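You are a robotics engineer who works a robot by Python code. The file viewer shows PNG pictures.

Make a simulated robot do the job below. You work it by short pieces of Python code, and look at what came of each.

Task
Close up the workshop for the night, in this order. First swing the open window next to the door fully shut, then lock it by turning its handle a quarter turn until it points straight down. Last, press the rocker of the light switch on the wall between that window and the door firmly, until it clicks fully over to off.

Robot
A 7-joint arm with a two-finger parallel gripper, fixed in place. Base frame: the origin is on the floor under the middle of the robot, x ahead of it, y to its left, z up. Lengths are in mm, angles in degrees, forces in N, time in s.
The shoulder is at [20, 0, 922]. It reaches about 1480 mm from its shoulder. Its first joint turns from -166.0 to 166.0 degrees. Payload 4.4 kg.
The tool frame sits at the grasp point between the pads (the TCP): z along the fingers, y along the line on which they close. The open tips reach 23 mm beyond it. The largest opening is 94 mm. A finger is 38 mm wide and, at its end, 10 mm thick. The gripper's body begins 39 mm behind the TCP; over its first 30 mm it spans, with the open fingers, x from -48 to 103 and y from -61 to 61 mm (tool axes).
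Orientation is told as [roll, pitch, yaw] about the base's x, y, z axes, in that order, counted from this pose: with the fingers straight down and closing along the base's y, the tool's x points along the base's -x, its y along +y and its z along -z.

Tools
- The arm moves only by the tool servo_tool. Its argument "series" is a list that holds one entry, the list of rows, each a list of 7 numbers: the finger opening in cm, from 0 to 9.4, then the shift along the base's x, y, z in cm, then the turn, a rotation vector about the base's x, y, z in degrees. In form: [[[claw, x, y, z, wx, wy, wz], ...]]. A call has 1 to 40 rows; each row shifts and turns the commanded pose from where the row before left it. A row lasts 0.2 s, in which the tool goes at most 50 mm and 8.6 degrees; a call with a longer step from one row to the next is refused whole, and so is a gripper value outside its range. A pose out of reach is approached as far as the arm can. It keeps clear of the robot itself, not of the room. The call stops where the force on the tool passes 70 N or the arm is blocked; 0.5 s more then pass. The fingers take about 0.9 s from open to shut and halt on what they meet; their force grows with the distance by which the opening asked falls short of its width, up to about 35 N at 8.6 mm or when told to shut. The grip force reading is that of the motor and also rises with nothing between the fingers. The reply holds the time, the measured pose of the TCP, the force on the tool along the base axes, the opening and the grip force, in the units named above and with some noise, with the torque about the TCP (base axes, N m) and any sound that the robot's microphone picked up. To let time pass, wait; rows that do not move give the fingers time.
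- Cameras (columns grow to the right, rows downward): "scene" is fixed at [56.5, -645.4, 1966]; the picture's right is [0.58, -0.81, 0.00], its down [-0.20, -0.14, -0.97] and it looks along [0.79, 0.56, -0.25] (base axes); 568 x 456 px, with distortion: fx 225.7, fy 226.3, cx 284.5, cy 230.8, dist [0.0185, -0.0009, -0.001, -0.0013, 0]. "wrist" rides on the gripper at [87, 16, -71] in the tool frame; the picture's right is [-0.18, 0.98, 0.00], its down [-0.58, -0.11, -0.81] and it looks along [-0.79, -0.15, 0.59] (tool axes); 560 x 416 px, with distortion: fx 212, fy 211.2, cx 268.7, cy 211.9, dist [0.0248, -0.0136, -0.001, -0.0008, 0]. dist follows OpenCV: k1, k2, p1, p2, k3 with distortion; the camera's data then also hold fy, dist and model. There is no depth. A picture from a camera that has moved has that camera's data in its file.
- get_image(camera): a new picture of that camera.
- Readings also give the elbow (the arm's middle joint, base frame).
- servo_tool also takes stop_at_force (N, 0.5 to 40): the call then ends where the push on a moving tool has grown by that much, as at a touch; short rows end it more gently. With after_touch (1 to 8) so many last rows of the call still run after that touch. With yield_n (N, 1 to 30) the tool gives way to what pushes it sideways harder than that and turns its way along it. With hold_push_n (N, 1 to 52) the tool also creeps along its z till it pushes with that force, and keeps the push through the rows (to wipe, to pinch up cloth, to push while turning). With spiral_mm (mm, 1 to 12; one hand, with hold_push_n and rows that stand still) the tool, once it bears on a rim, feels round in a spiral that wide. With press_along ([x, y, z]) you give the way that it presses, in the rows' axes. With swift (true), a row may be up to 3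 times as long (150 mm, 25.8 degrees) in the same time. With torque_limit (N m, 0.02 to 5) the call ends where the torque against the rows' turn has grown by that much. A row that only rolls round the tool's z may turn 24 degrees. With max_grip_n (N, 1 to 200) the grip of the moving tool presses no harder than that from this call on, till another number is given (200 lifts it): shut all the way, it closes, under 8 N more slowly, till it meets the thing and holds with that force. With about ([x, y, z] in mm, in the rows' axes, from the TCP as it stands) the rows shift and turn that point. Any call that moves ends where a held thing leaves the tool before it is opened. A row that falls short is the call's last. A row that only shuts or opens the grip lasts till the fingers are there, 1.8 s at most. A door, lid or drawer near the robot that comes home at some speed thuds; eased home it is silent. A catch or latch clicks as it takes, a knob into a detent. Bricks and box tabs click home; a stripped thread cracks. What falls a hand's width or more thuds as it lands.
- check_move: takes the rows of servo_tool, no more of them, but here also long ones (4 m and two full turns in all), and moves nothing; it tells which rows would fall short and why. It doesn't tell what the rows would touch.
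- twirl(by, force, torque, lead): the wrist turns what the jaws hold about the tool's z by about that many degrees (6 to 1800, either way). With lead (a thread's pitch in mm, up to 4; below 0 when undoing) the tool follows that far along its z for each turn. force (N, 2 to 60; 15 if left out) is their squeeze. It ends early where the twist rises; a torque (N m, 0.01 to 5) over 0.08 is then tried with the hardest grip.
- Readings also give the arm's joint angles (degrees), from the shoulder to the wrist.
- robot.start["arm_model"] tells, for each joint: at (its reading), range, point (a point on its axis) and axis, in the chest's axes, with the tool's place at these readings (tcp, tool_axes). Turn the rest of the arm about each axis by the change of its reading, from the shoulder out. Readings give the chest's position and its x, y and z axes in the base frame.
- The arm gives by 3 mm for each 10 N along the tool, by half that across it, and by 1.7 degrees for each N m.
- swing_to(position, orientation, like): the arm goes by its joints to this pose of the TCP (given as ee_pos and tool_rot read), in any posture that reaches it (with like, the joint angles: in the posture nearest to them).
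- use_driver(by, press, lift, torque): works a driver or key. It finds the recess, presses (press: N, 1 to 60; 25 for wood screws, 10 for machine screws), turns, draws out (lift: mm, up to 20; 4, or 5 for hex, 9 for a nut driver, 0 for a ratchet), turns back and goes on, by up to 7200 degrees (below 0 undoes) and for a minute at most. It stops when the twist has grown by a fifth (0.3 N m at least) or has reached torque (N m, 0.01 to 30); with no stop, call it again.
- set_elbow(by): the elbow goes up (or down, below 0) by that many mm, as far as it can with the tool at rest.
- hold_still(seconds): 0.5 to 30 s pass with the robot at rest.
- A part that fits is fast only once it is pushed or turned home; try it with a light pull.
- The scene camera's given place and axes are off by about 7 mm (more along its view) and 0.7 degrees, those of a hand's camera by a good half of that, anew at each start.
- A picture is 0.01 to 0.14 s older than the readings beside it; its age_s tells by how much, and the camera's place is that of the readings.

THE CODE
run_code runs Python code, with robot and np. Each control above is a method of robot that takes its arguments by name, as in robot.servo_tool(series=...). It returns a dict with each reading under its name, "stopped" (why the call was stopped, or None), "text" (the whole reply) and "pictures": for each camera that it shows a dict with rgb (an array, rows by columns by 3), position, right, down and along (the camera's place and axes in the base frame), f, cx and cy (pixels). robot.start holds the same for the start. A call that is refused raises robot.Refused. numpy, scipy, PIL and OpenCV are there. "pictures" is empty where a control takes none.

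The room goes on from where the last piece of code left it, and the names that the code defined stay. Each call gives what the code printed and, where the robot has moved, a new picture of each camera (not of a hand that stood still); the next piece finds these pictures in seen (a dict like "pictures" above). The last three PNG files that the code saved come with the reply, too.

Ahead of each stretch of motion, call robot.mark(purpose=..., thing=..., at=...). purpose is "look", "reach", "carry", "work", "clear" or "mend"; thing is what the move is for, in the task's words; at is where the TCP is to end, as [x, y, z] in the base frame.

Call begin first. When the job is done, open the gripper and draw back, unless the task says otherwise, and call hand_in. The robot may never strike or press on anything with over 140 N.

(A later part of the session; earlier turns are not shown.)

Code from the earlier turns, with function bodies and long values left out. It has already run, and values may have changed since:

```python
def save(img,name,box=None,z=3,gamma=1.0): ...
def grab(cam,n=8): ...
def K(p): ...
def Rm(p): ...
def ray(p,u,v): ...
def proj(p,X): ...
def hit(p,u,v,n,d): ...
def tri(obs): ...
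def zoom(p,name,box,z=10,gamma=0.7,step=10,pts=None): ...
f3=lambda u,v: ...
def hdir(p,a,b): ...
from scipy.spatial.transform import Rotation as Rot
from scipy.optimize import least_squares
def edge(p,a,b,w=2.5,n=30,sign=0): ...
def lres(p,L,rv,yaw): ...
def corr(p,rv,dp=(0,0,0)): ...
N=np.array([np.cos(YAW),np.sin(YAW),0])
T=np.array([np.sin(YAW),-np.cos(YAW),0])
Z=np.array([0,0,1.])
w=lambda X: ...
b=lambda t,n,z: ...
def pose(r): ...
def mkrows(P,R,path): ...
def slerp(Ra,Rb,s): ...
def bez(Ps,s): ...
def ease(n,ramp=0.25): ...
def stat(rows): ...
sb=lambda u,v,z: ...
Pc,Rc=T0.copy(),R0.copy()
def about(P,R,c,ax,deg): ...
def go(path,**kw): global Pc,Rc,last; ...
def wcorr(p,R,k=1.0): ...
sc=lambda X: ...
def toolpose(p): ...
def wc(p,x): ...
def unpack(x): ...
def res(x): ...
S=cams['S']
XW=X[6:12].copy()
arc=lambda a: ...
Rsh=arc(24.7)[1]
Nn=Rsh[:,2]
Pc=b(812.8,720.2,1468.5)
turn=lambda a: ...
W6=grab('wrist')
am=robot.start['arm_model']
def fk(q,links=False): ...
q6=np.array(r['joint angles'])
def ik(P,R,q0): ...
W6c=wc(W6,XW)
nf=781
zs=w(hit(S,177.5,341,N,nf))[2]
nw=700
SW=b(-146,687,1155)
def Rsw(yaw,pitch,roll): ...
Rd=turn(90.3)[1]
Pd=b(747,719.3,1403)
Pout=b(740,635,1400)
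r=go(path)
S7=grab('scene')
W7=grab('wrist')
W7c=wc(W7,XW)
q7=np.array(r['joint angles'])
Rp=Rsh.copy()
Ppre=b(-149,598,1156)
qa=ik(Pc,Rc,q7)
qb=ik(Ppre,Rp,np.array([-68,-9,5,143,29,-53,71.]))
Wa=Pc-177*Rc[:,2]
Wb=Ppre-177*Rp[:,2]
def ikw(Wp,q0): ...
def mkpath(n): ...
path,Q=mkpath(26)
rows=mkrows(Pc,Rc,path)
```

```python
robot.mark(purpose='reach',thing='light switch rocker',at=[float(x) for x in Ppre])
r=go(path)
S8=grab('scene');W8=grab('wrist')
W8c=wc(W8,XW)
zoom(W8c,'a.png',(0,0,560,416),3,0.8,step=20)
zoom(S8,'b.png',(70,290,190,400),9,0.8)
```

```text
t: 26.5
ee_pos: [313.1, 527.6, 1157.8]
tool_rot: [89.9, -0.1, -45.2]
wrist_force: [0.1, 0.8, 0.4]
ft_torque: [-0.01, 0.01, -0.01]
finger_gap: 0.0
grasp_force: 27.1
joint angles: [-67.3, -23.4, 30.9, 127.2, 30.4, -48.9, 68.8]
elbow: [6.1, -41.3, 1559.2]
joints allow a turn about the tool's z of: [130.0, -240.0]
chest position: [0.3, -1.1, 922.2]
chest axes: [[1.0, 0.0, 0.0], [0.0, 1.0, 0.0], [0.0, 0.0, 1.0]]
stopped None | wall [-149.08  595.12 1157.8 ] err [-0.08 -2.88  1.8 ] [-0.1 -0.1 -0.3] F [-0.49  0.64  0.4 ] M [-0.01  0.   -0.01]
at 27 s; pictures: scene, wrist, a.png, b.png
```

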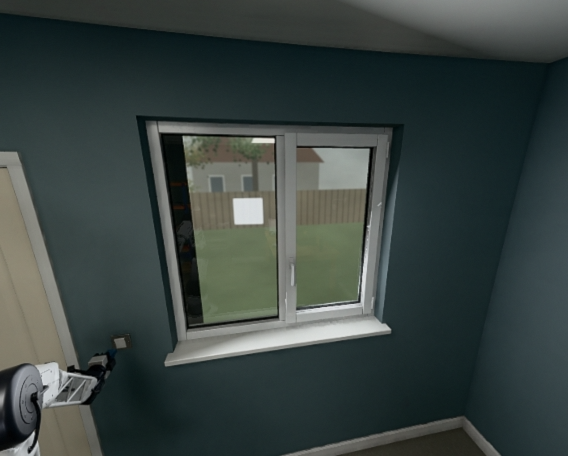

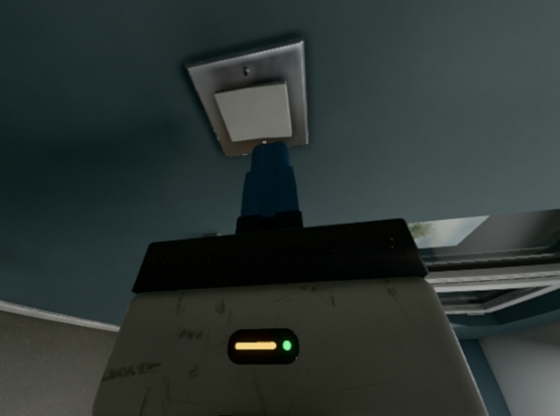

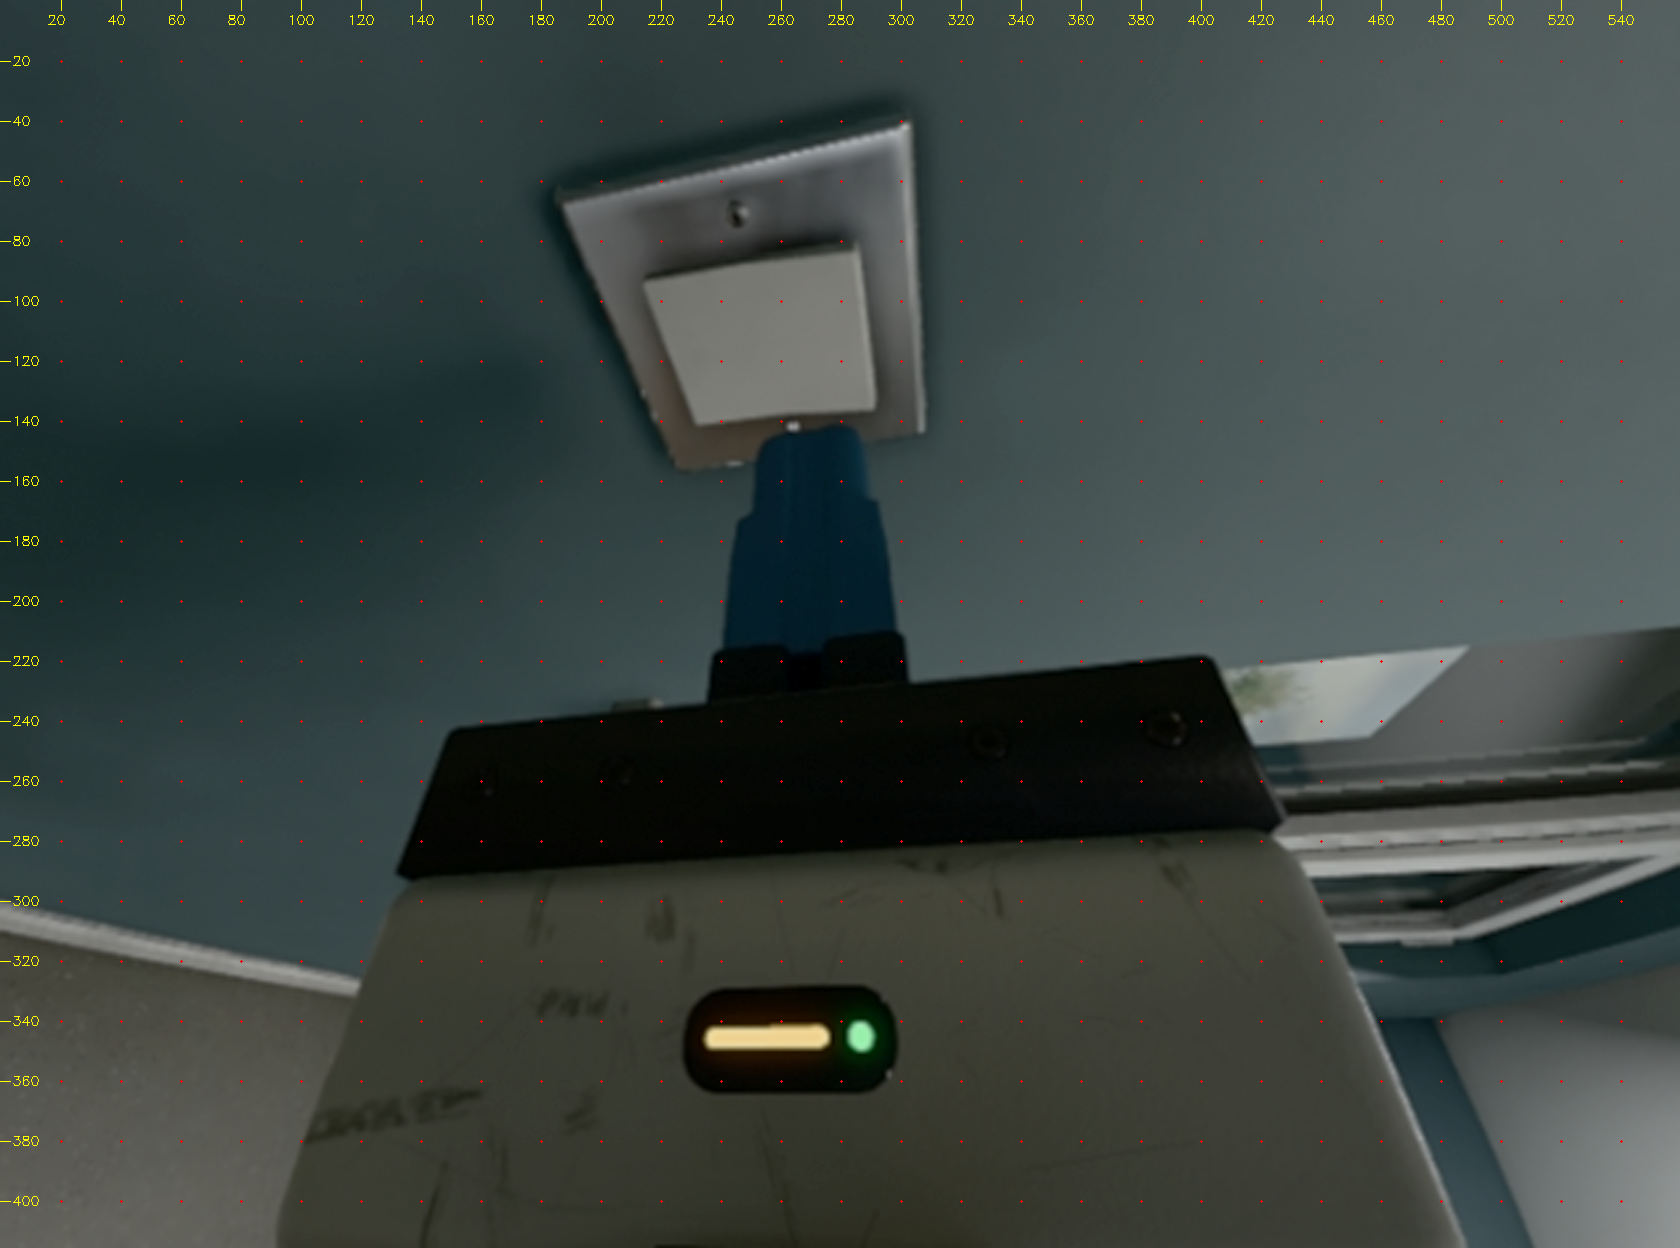

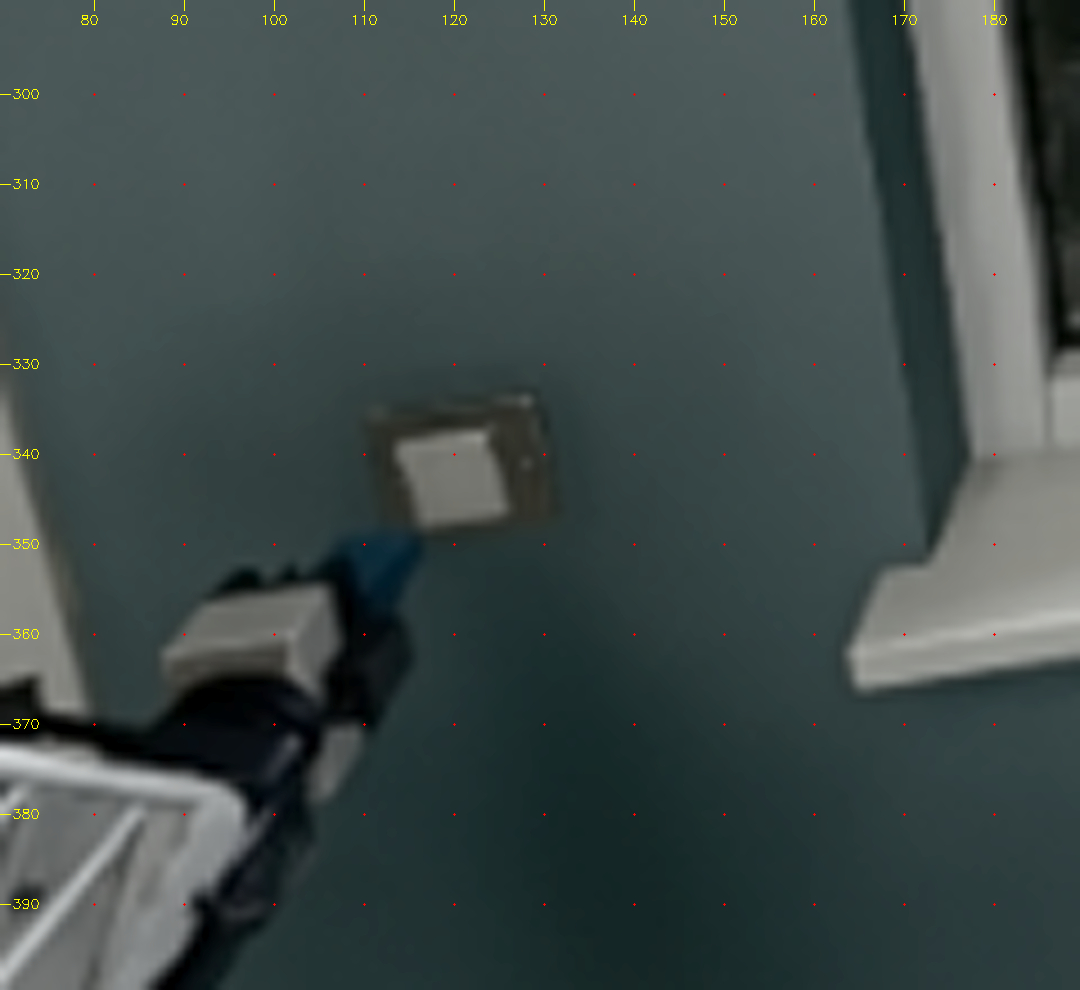

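```python
zoom(W8c,'a.png',(175,25,320,170),8,0.7,step=10)
for nm,a_,b_ in [('TL',(113.3,339),(285,83.5)),('TR',(123.6,337.8),(291.5,135.5)),('BR',(126,346.5),(231.5,141.3)),('BL',(116,348.3),(214,93.5)),('pTL',(110,336),(303,41)),('pTR',(128.5,334.5),(307.5,143.5)),('pBR',(131,348),(225,156)),('pBL',(113,350),(186.5,67))]:
    Y,e=tri([(S,*a_),(W8c,*b_)]); print(nm,w(Y),e,w(hit(W8c,*b_,N,688)))
print([w(hit(W8c,*q,N,688)) for q in [(248,87),(261,137.5)]])
print(w(toolpose(W8)[0]))
```

```text
TL [-168.99  679.47 1172.34] [array([0.1, 0.1]), array([ 0.6, -0.7])] [-164.9   688.   1171.82]
TR [-124.8   680.56 1171.89] [array([-0.1, -0.1]), array([-0.5,  0.4])] [-120.    688.   1172.33]
BR [-125.08  685.98 1116.22] [array([-0. , -0.1]), array([-0.6,  0.5])] [-124.18  688.   1116.3 ]
BL [-168.87  683.24 1116.96] [array([-0.1, -0.3]), array([-1.6,  1.6])] [-167.79  688.   1117.07]
pTL [-186.98  689.51 1185.85] [array([-0.1, -0.1]), array([-0.9,  1.3])] [-188.02  688.   1186.36]
pTR [-105.79  688.59 1184.01] [array([-0.3, -0.5]), array([-2.5,  2.3])] [-108.5   688.   1186.43]
pBR [-106.29  689.85 1101.67] [array([-0.1, -0.4]), array([-1.3,  1.1])] [-108.83  688.   1104.26]
pBL [-187.21  689.65 1103.61] [array([-0. , -0.2]), array([-0.9,  0.8])] [-188.11  688.   1105.13]
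[array([-167.6 ,  688.  , 1144.09]), array([-123.12,  688.  , 1144.41])]
[-148.59  594.79 1159.47]
at 27 s; pictures: a.png
```

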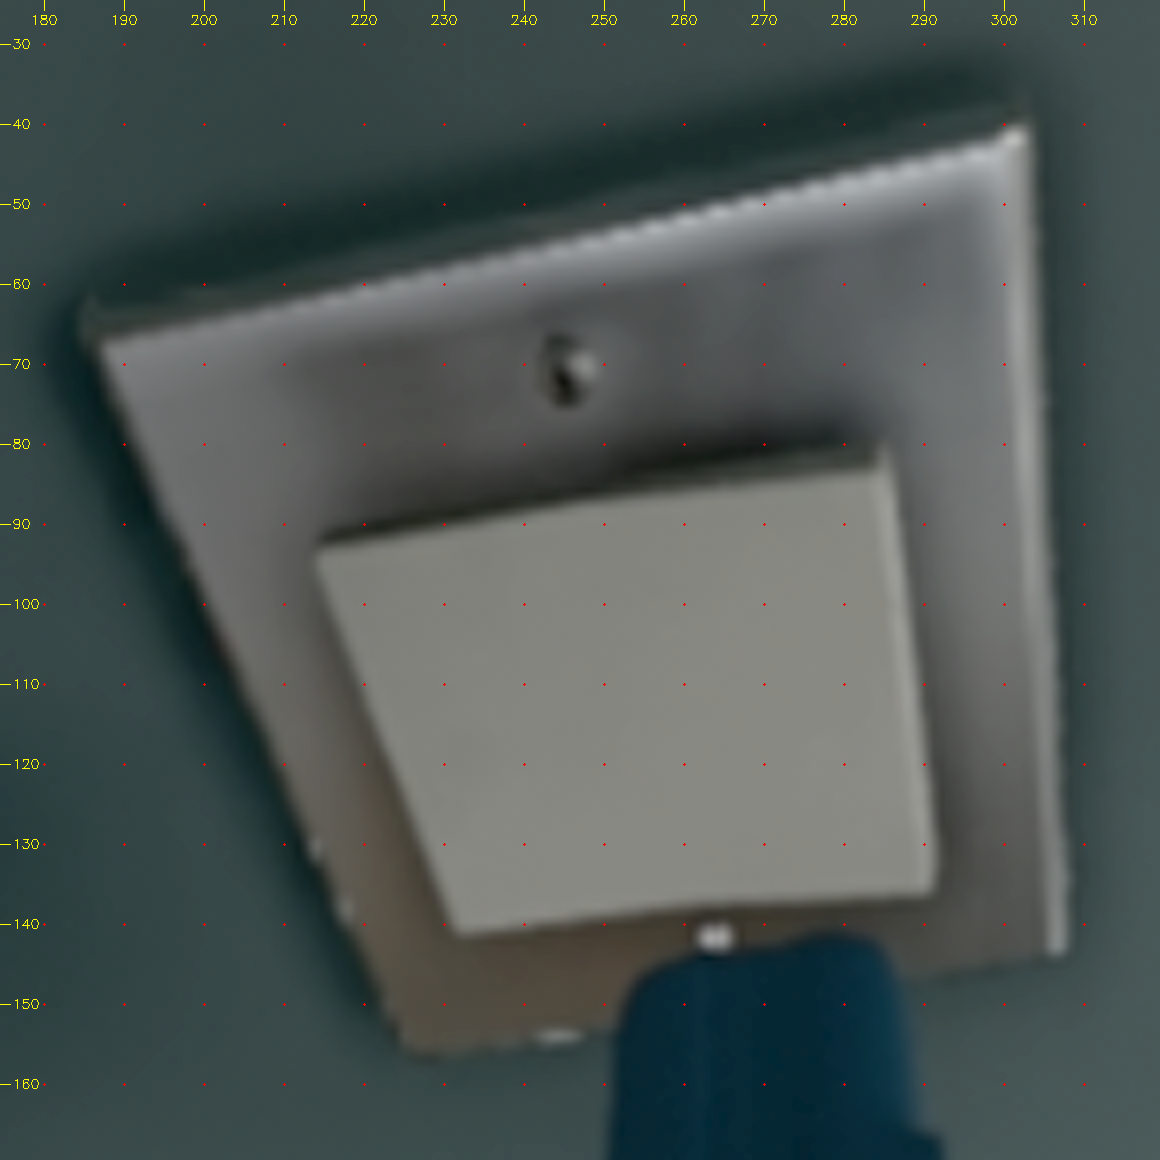

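```python
Pn=b(-147,646,1162)
robot.mark(purpose='reach',thing='light switch rocker',at=[float(x) for x in Pn])
r=go([(0,bez([Pc.copy(),b(-147,625,1162),Pn],s_),Rp) for s_ in ease(4,0.35)])
robot.mark(purpose='work',thing='light switch rocker',at=[float(x) for x in b(-147,663,1162)])
r=go([(0,Pn+N*2.5*i,Rp) for i in range(1,13)],stop_at_force=16)
S9=grab('scene');W9=grab('wrist')
zoom(W9,'a.png',(140,80,400,280),5,0.6,step=20)
```

```text
t: 27.8
ee_pos: [347.5, 561.2, 1162.3]
tool_rot: [89.9, 0.0, -45.2]
wrist_force: [0.8, 0.3, 0.0]
ft_torque: [0.0, -0.01, 0.0]
finger_gap: 0.0
grasp_force: 26.9
joint angles: [-65.0, -19.9, 31.3, 122.8, 27.8, -47.7, 70.4]
elbow: [19.2, -0.5, 1561.5]
joints allow a turn about the tool's z of: [100.0, -240.0]
chest position: [0.3, -1.1, 922.2]
chest axes: [[1.0, 0.0, 0.0], [0.0, 1.0, 0.0], [0.0, 0.0, 1.0]]
stopped None | wall [-148.3  643.2 1162.3] err [-1.3 -2.8  0.3] [-0.1  0.  -0.3] F [0.36 0.78 0.  ] M [ 0.01 -0.01  0.  ]
t: 30.3
ee_pos: [361.2, 574.2, 1162.4]
tool_rot: [89.9, 0.0, -44.9]
wrist_force: [-4.3, -1.6, 0.8]
ft_torque: [-0.01, 0.01, 0.03]
finger_gap: 0.0
grasp_force: 27.1
joint angles: [-64.2, -18.6, 31.5, 121.2, 26.6, -47.1, 71.2]
elbow: [27.1, 13.6, 1563.0]
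joints allow a turn about the tool's z of: [100.0, -240.0]
chest position: [0.3, -1.1, 922.2]
chest axes: [[1.0, 0.0, 0.0], [0.0, 1.0, 0.0], [0.0, 0.0, 1.0]]
heard: click
stopped in row 10: the force on the tool changed by as much as was asked; the commanded pose now lies on the row's line, as far along as the tool got
stopped stopped in row 10: the force on the tool changed by as much as was asked; the commanded pose now lies on the row's line, as far along as the tool got | wall [-147.73  662.08 1162.4 ] err [ -0.73 -13.92   0.4 ] [-0.1  0.   0. ] F [-1.93 -4.16  0.8 ] M [-0.01  0.    0.03]
at 30 s; pictures: scene, wrist, a.png
```

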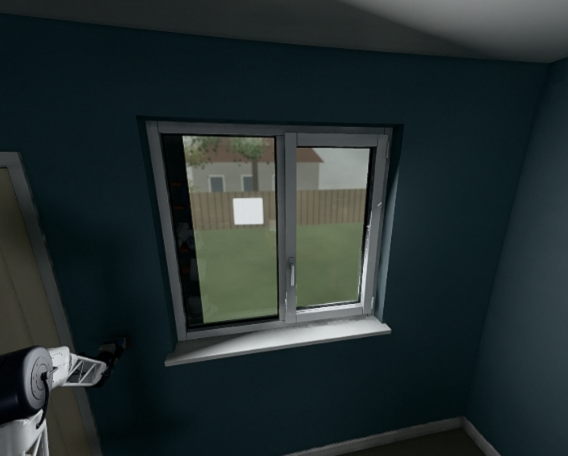

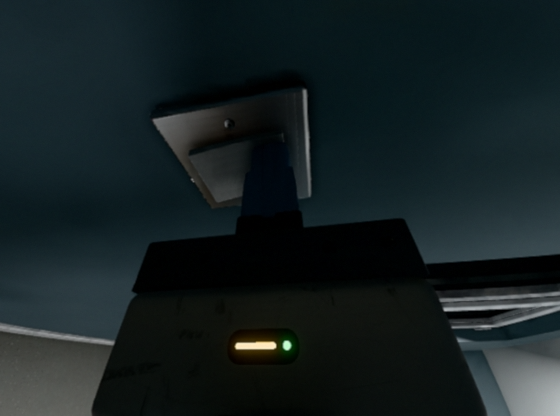

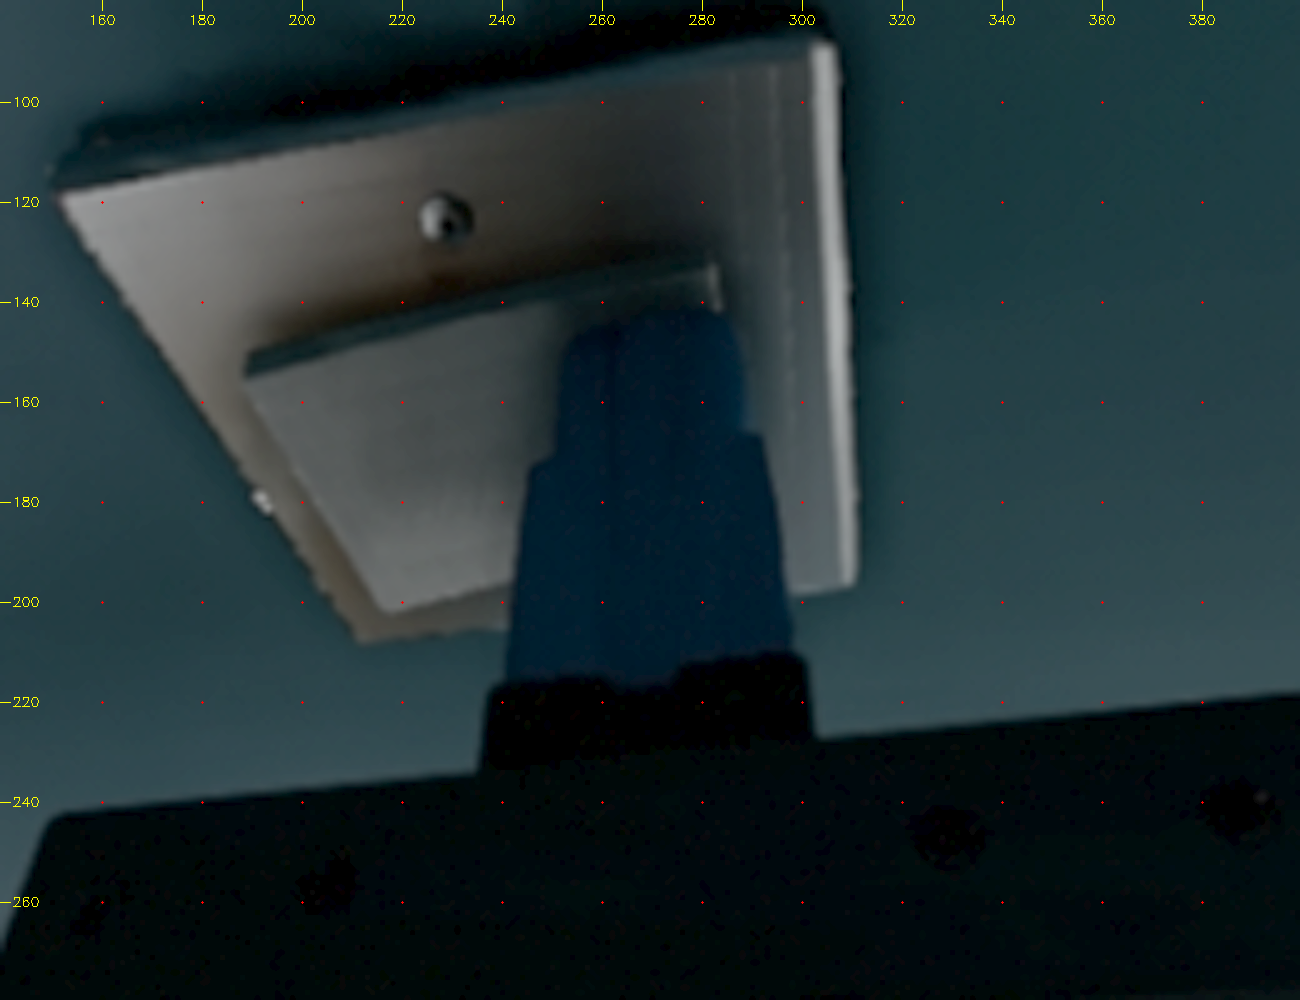

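```python
Pc=b(-147,665,1162); Pe=b(-147,555,1165)
path=[(0 if i<2 else 9.4,Pc+(Pe-Pc)*s_,Rp) for i,s_ in enumerate(ease(8,0.35))]
ck=robot.check_move(series=[mkrows(Pc,Rc,path)])['text'];print(ck)
if 'every row' in ck:
    robot.mark(purpose='clear',thing='light switch rocker',at=[float(x) for x in Pe])
    r=go(path)
S10=grab('scene');W10=grab('wrist');W10c=wc(W10,XW)
zoom(W10,'a.png',(180,0,330,140),8,0.6,step=10)
zoom(S10,'b.png',(250,110,410,350),5,0.7)
```

```text
every row is in reach
t: 32.2
ee_pos: [283.1, 495.9, 1165.1]
tool_rot: [89.9, 0.0, -45.0]
wrist_force: [-1.1, 1.0, 0.8]
ft_torque: [0.0, 0.01, 0.01]
finger_gap: 93.9
grasp_force: 0.0
joint angles: [-69.5, -27.7, 30.2, 130.7, 33.6, -48.4, 66.2]
elbow: [-12.3, -88.1, 1556.7]
joints allow a turn about the tool's z of: [110.0, -240.0]
chest position: [0.3, -1.1, 922.2]
chest axes: [[1.0, 0.0, 0.0], [0.0, 1.0, 0.0], [0.0, 0.0, 1.0]]
stopped None | wall [-148.07  551.49 1165.1 ] err [-1.07 -3.51  0.1 ] [-0.1  0.  -0.1] F [-1.49 -0.06  0.8 ] M [-0.01  0.01  0.01]
at 32 s; pictures: scene, wrist, a.png, b.png
```

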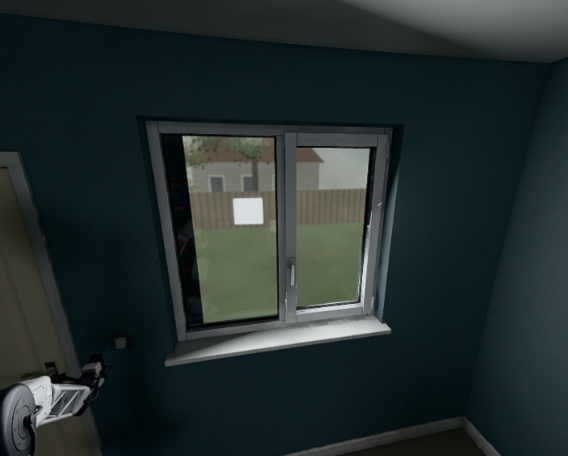

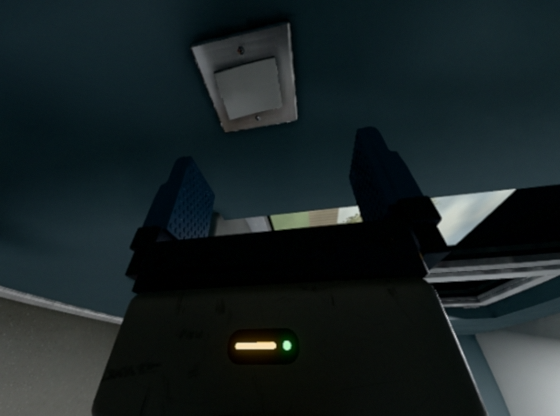

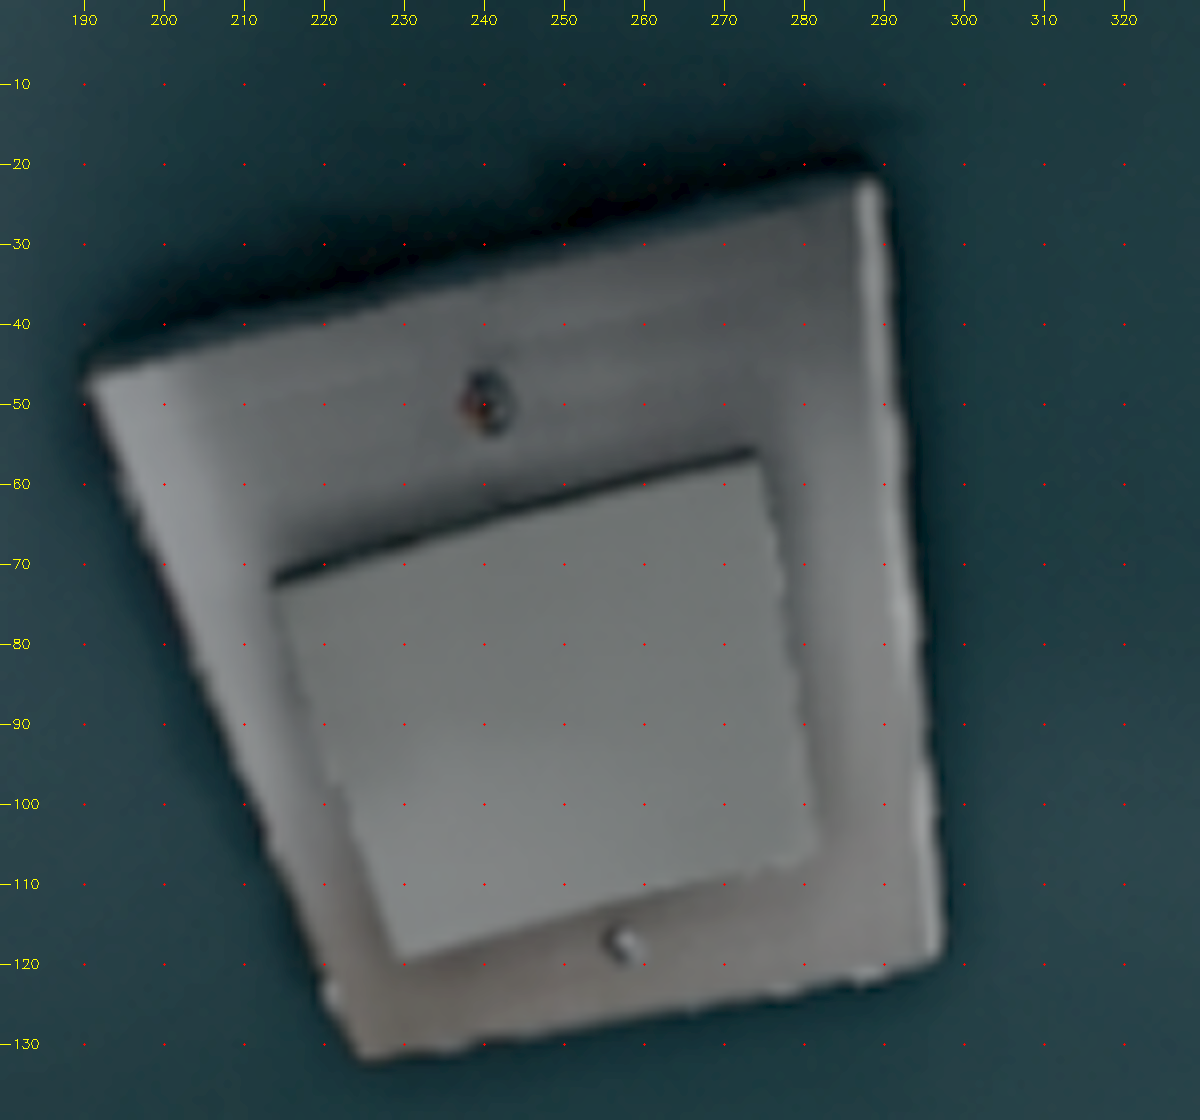

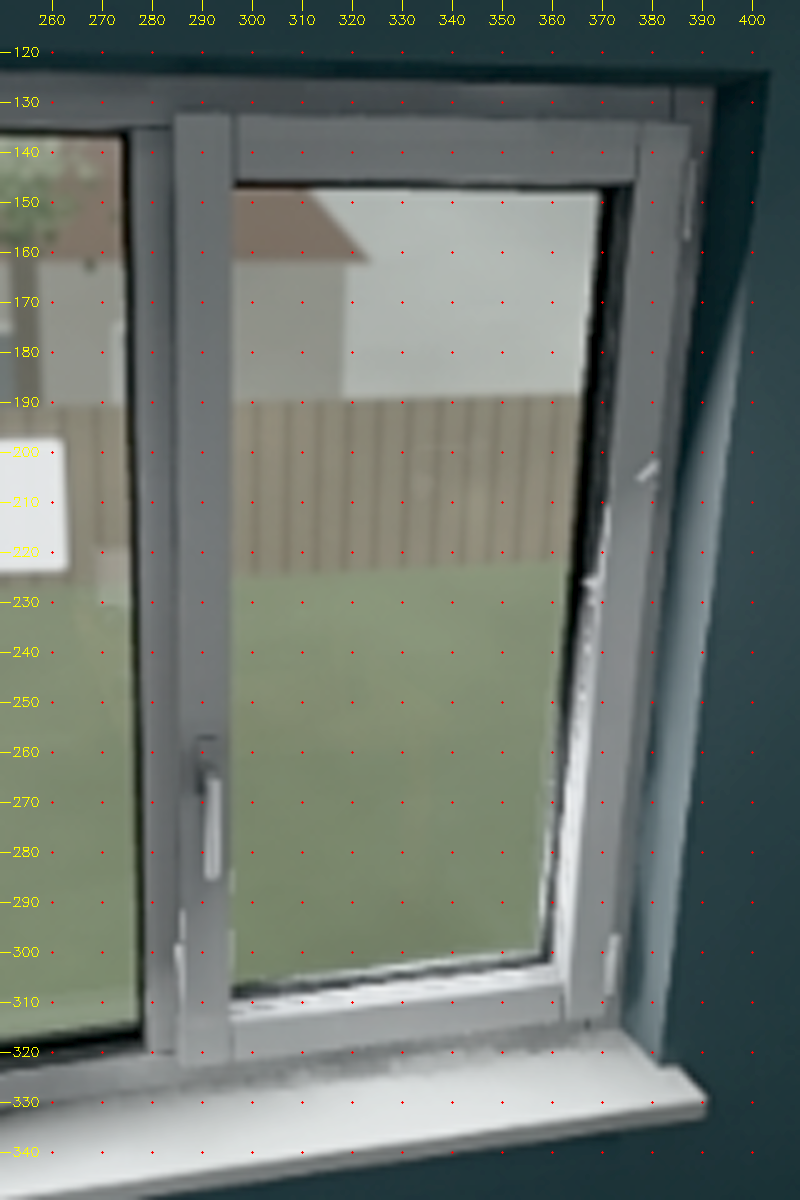

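Request:
hand_in()

```text
Handed in.
```

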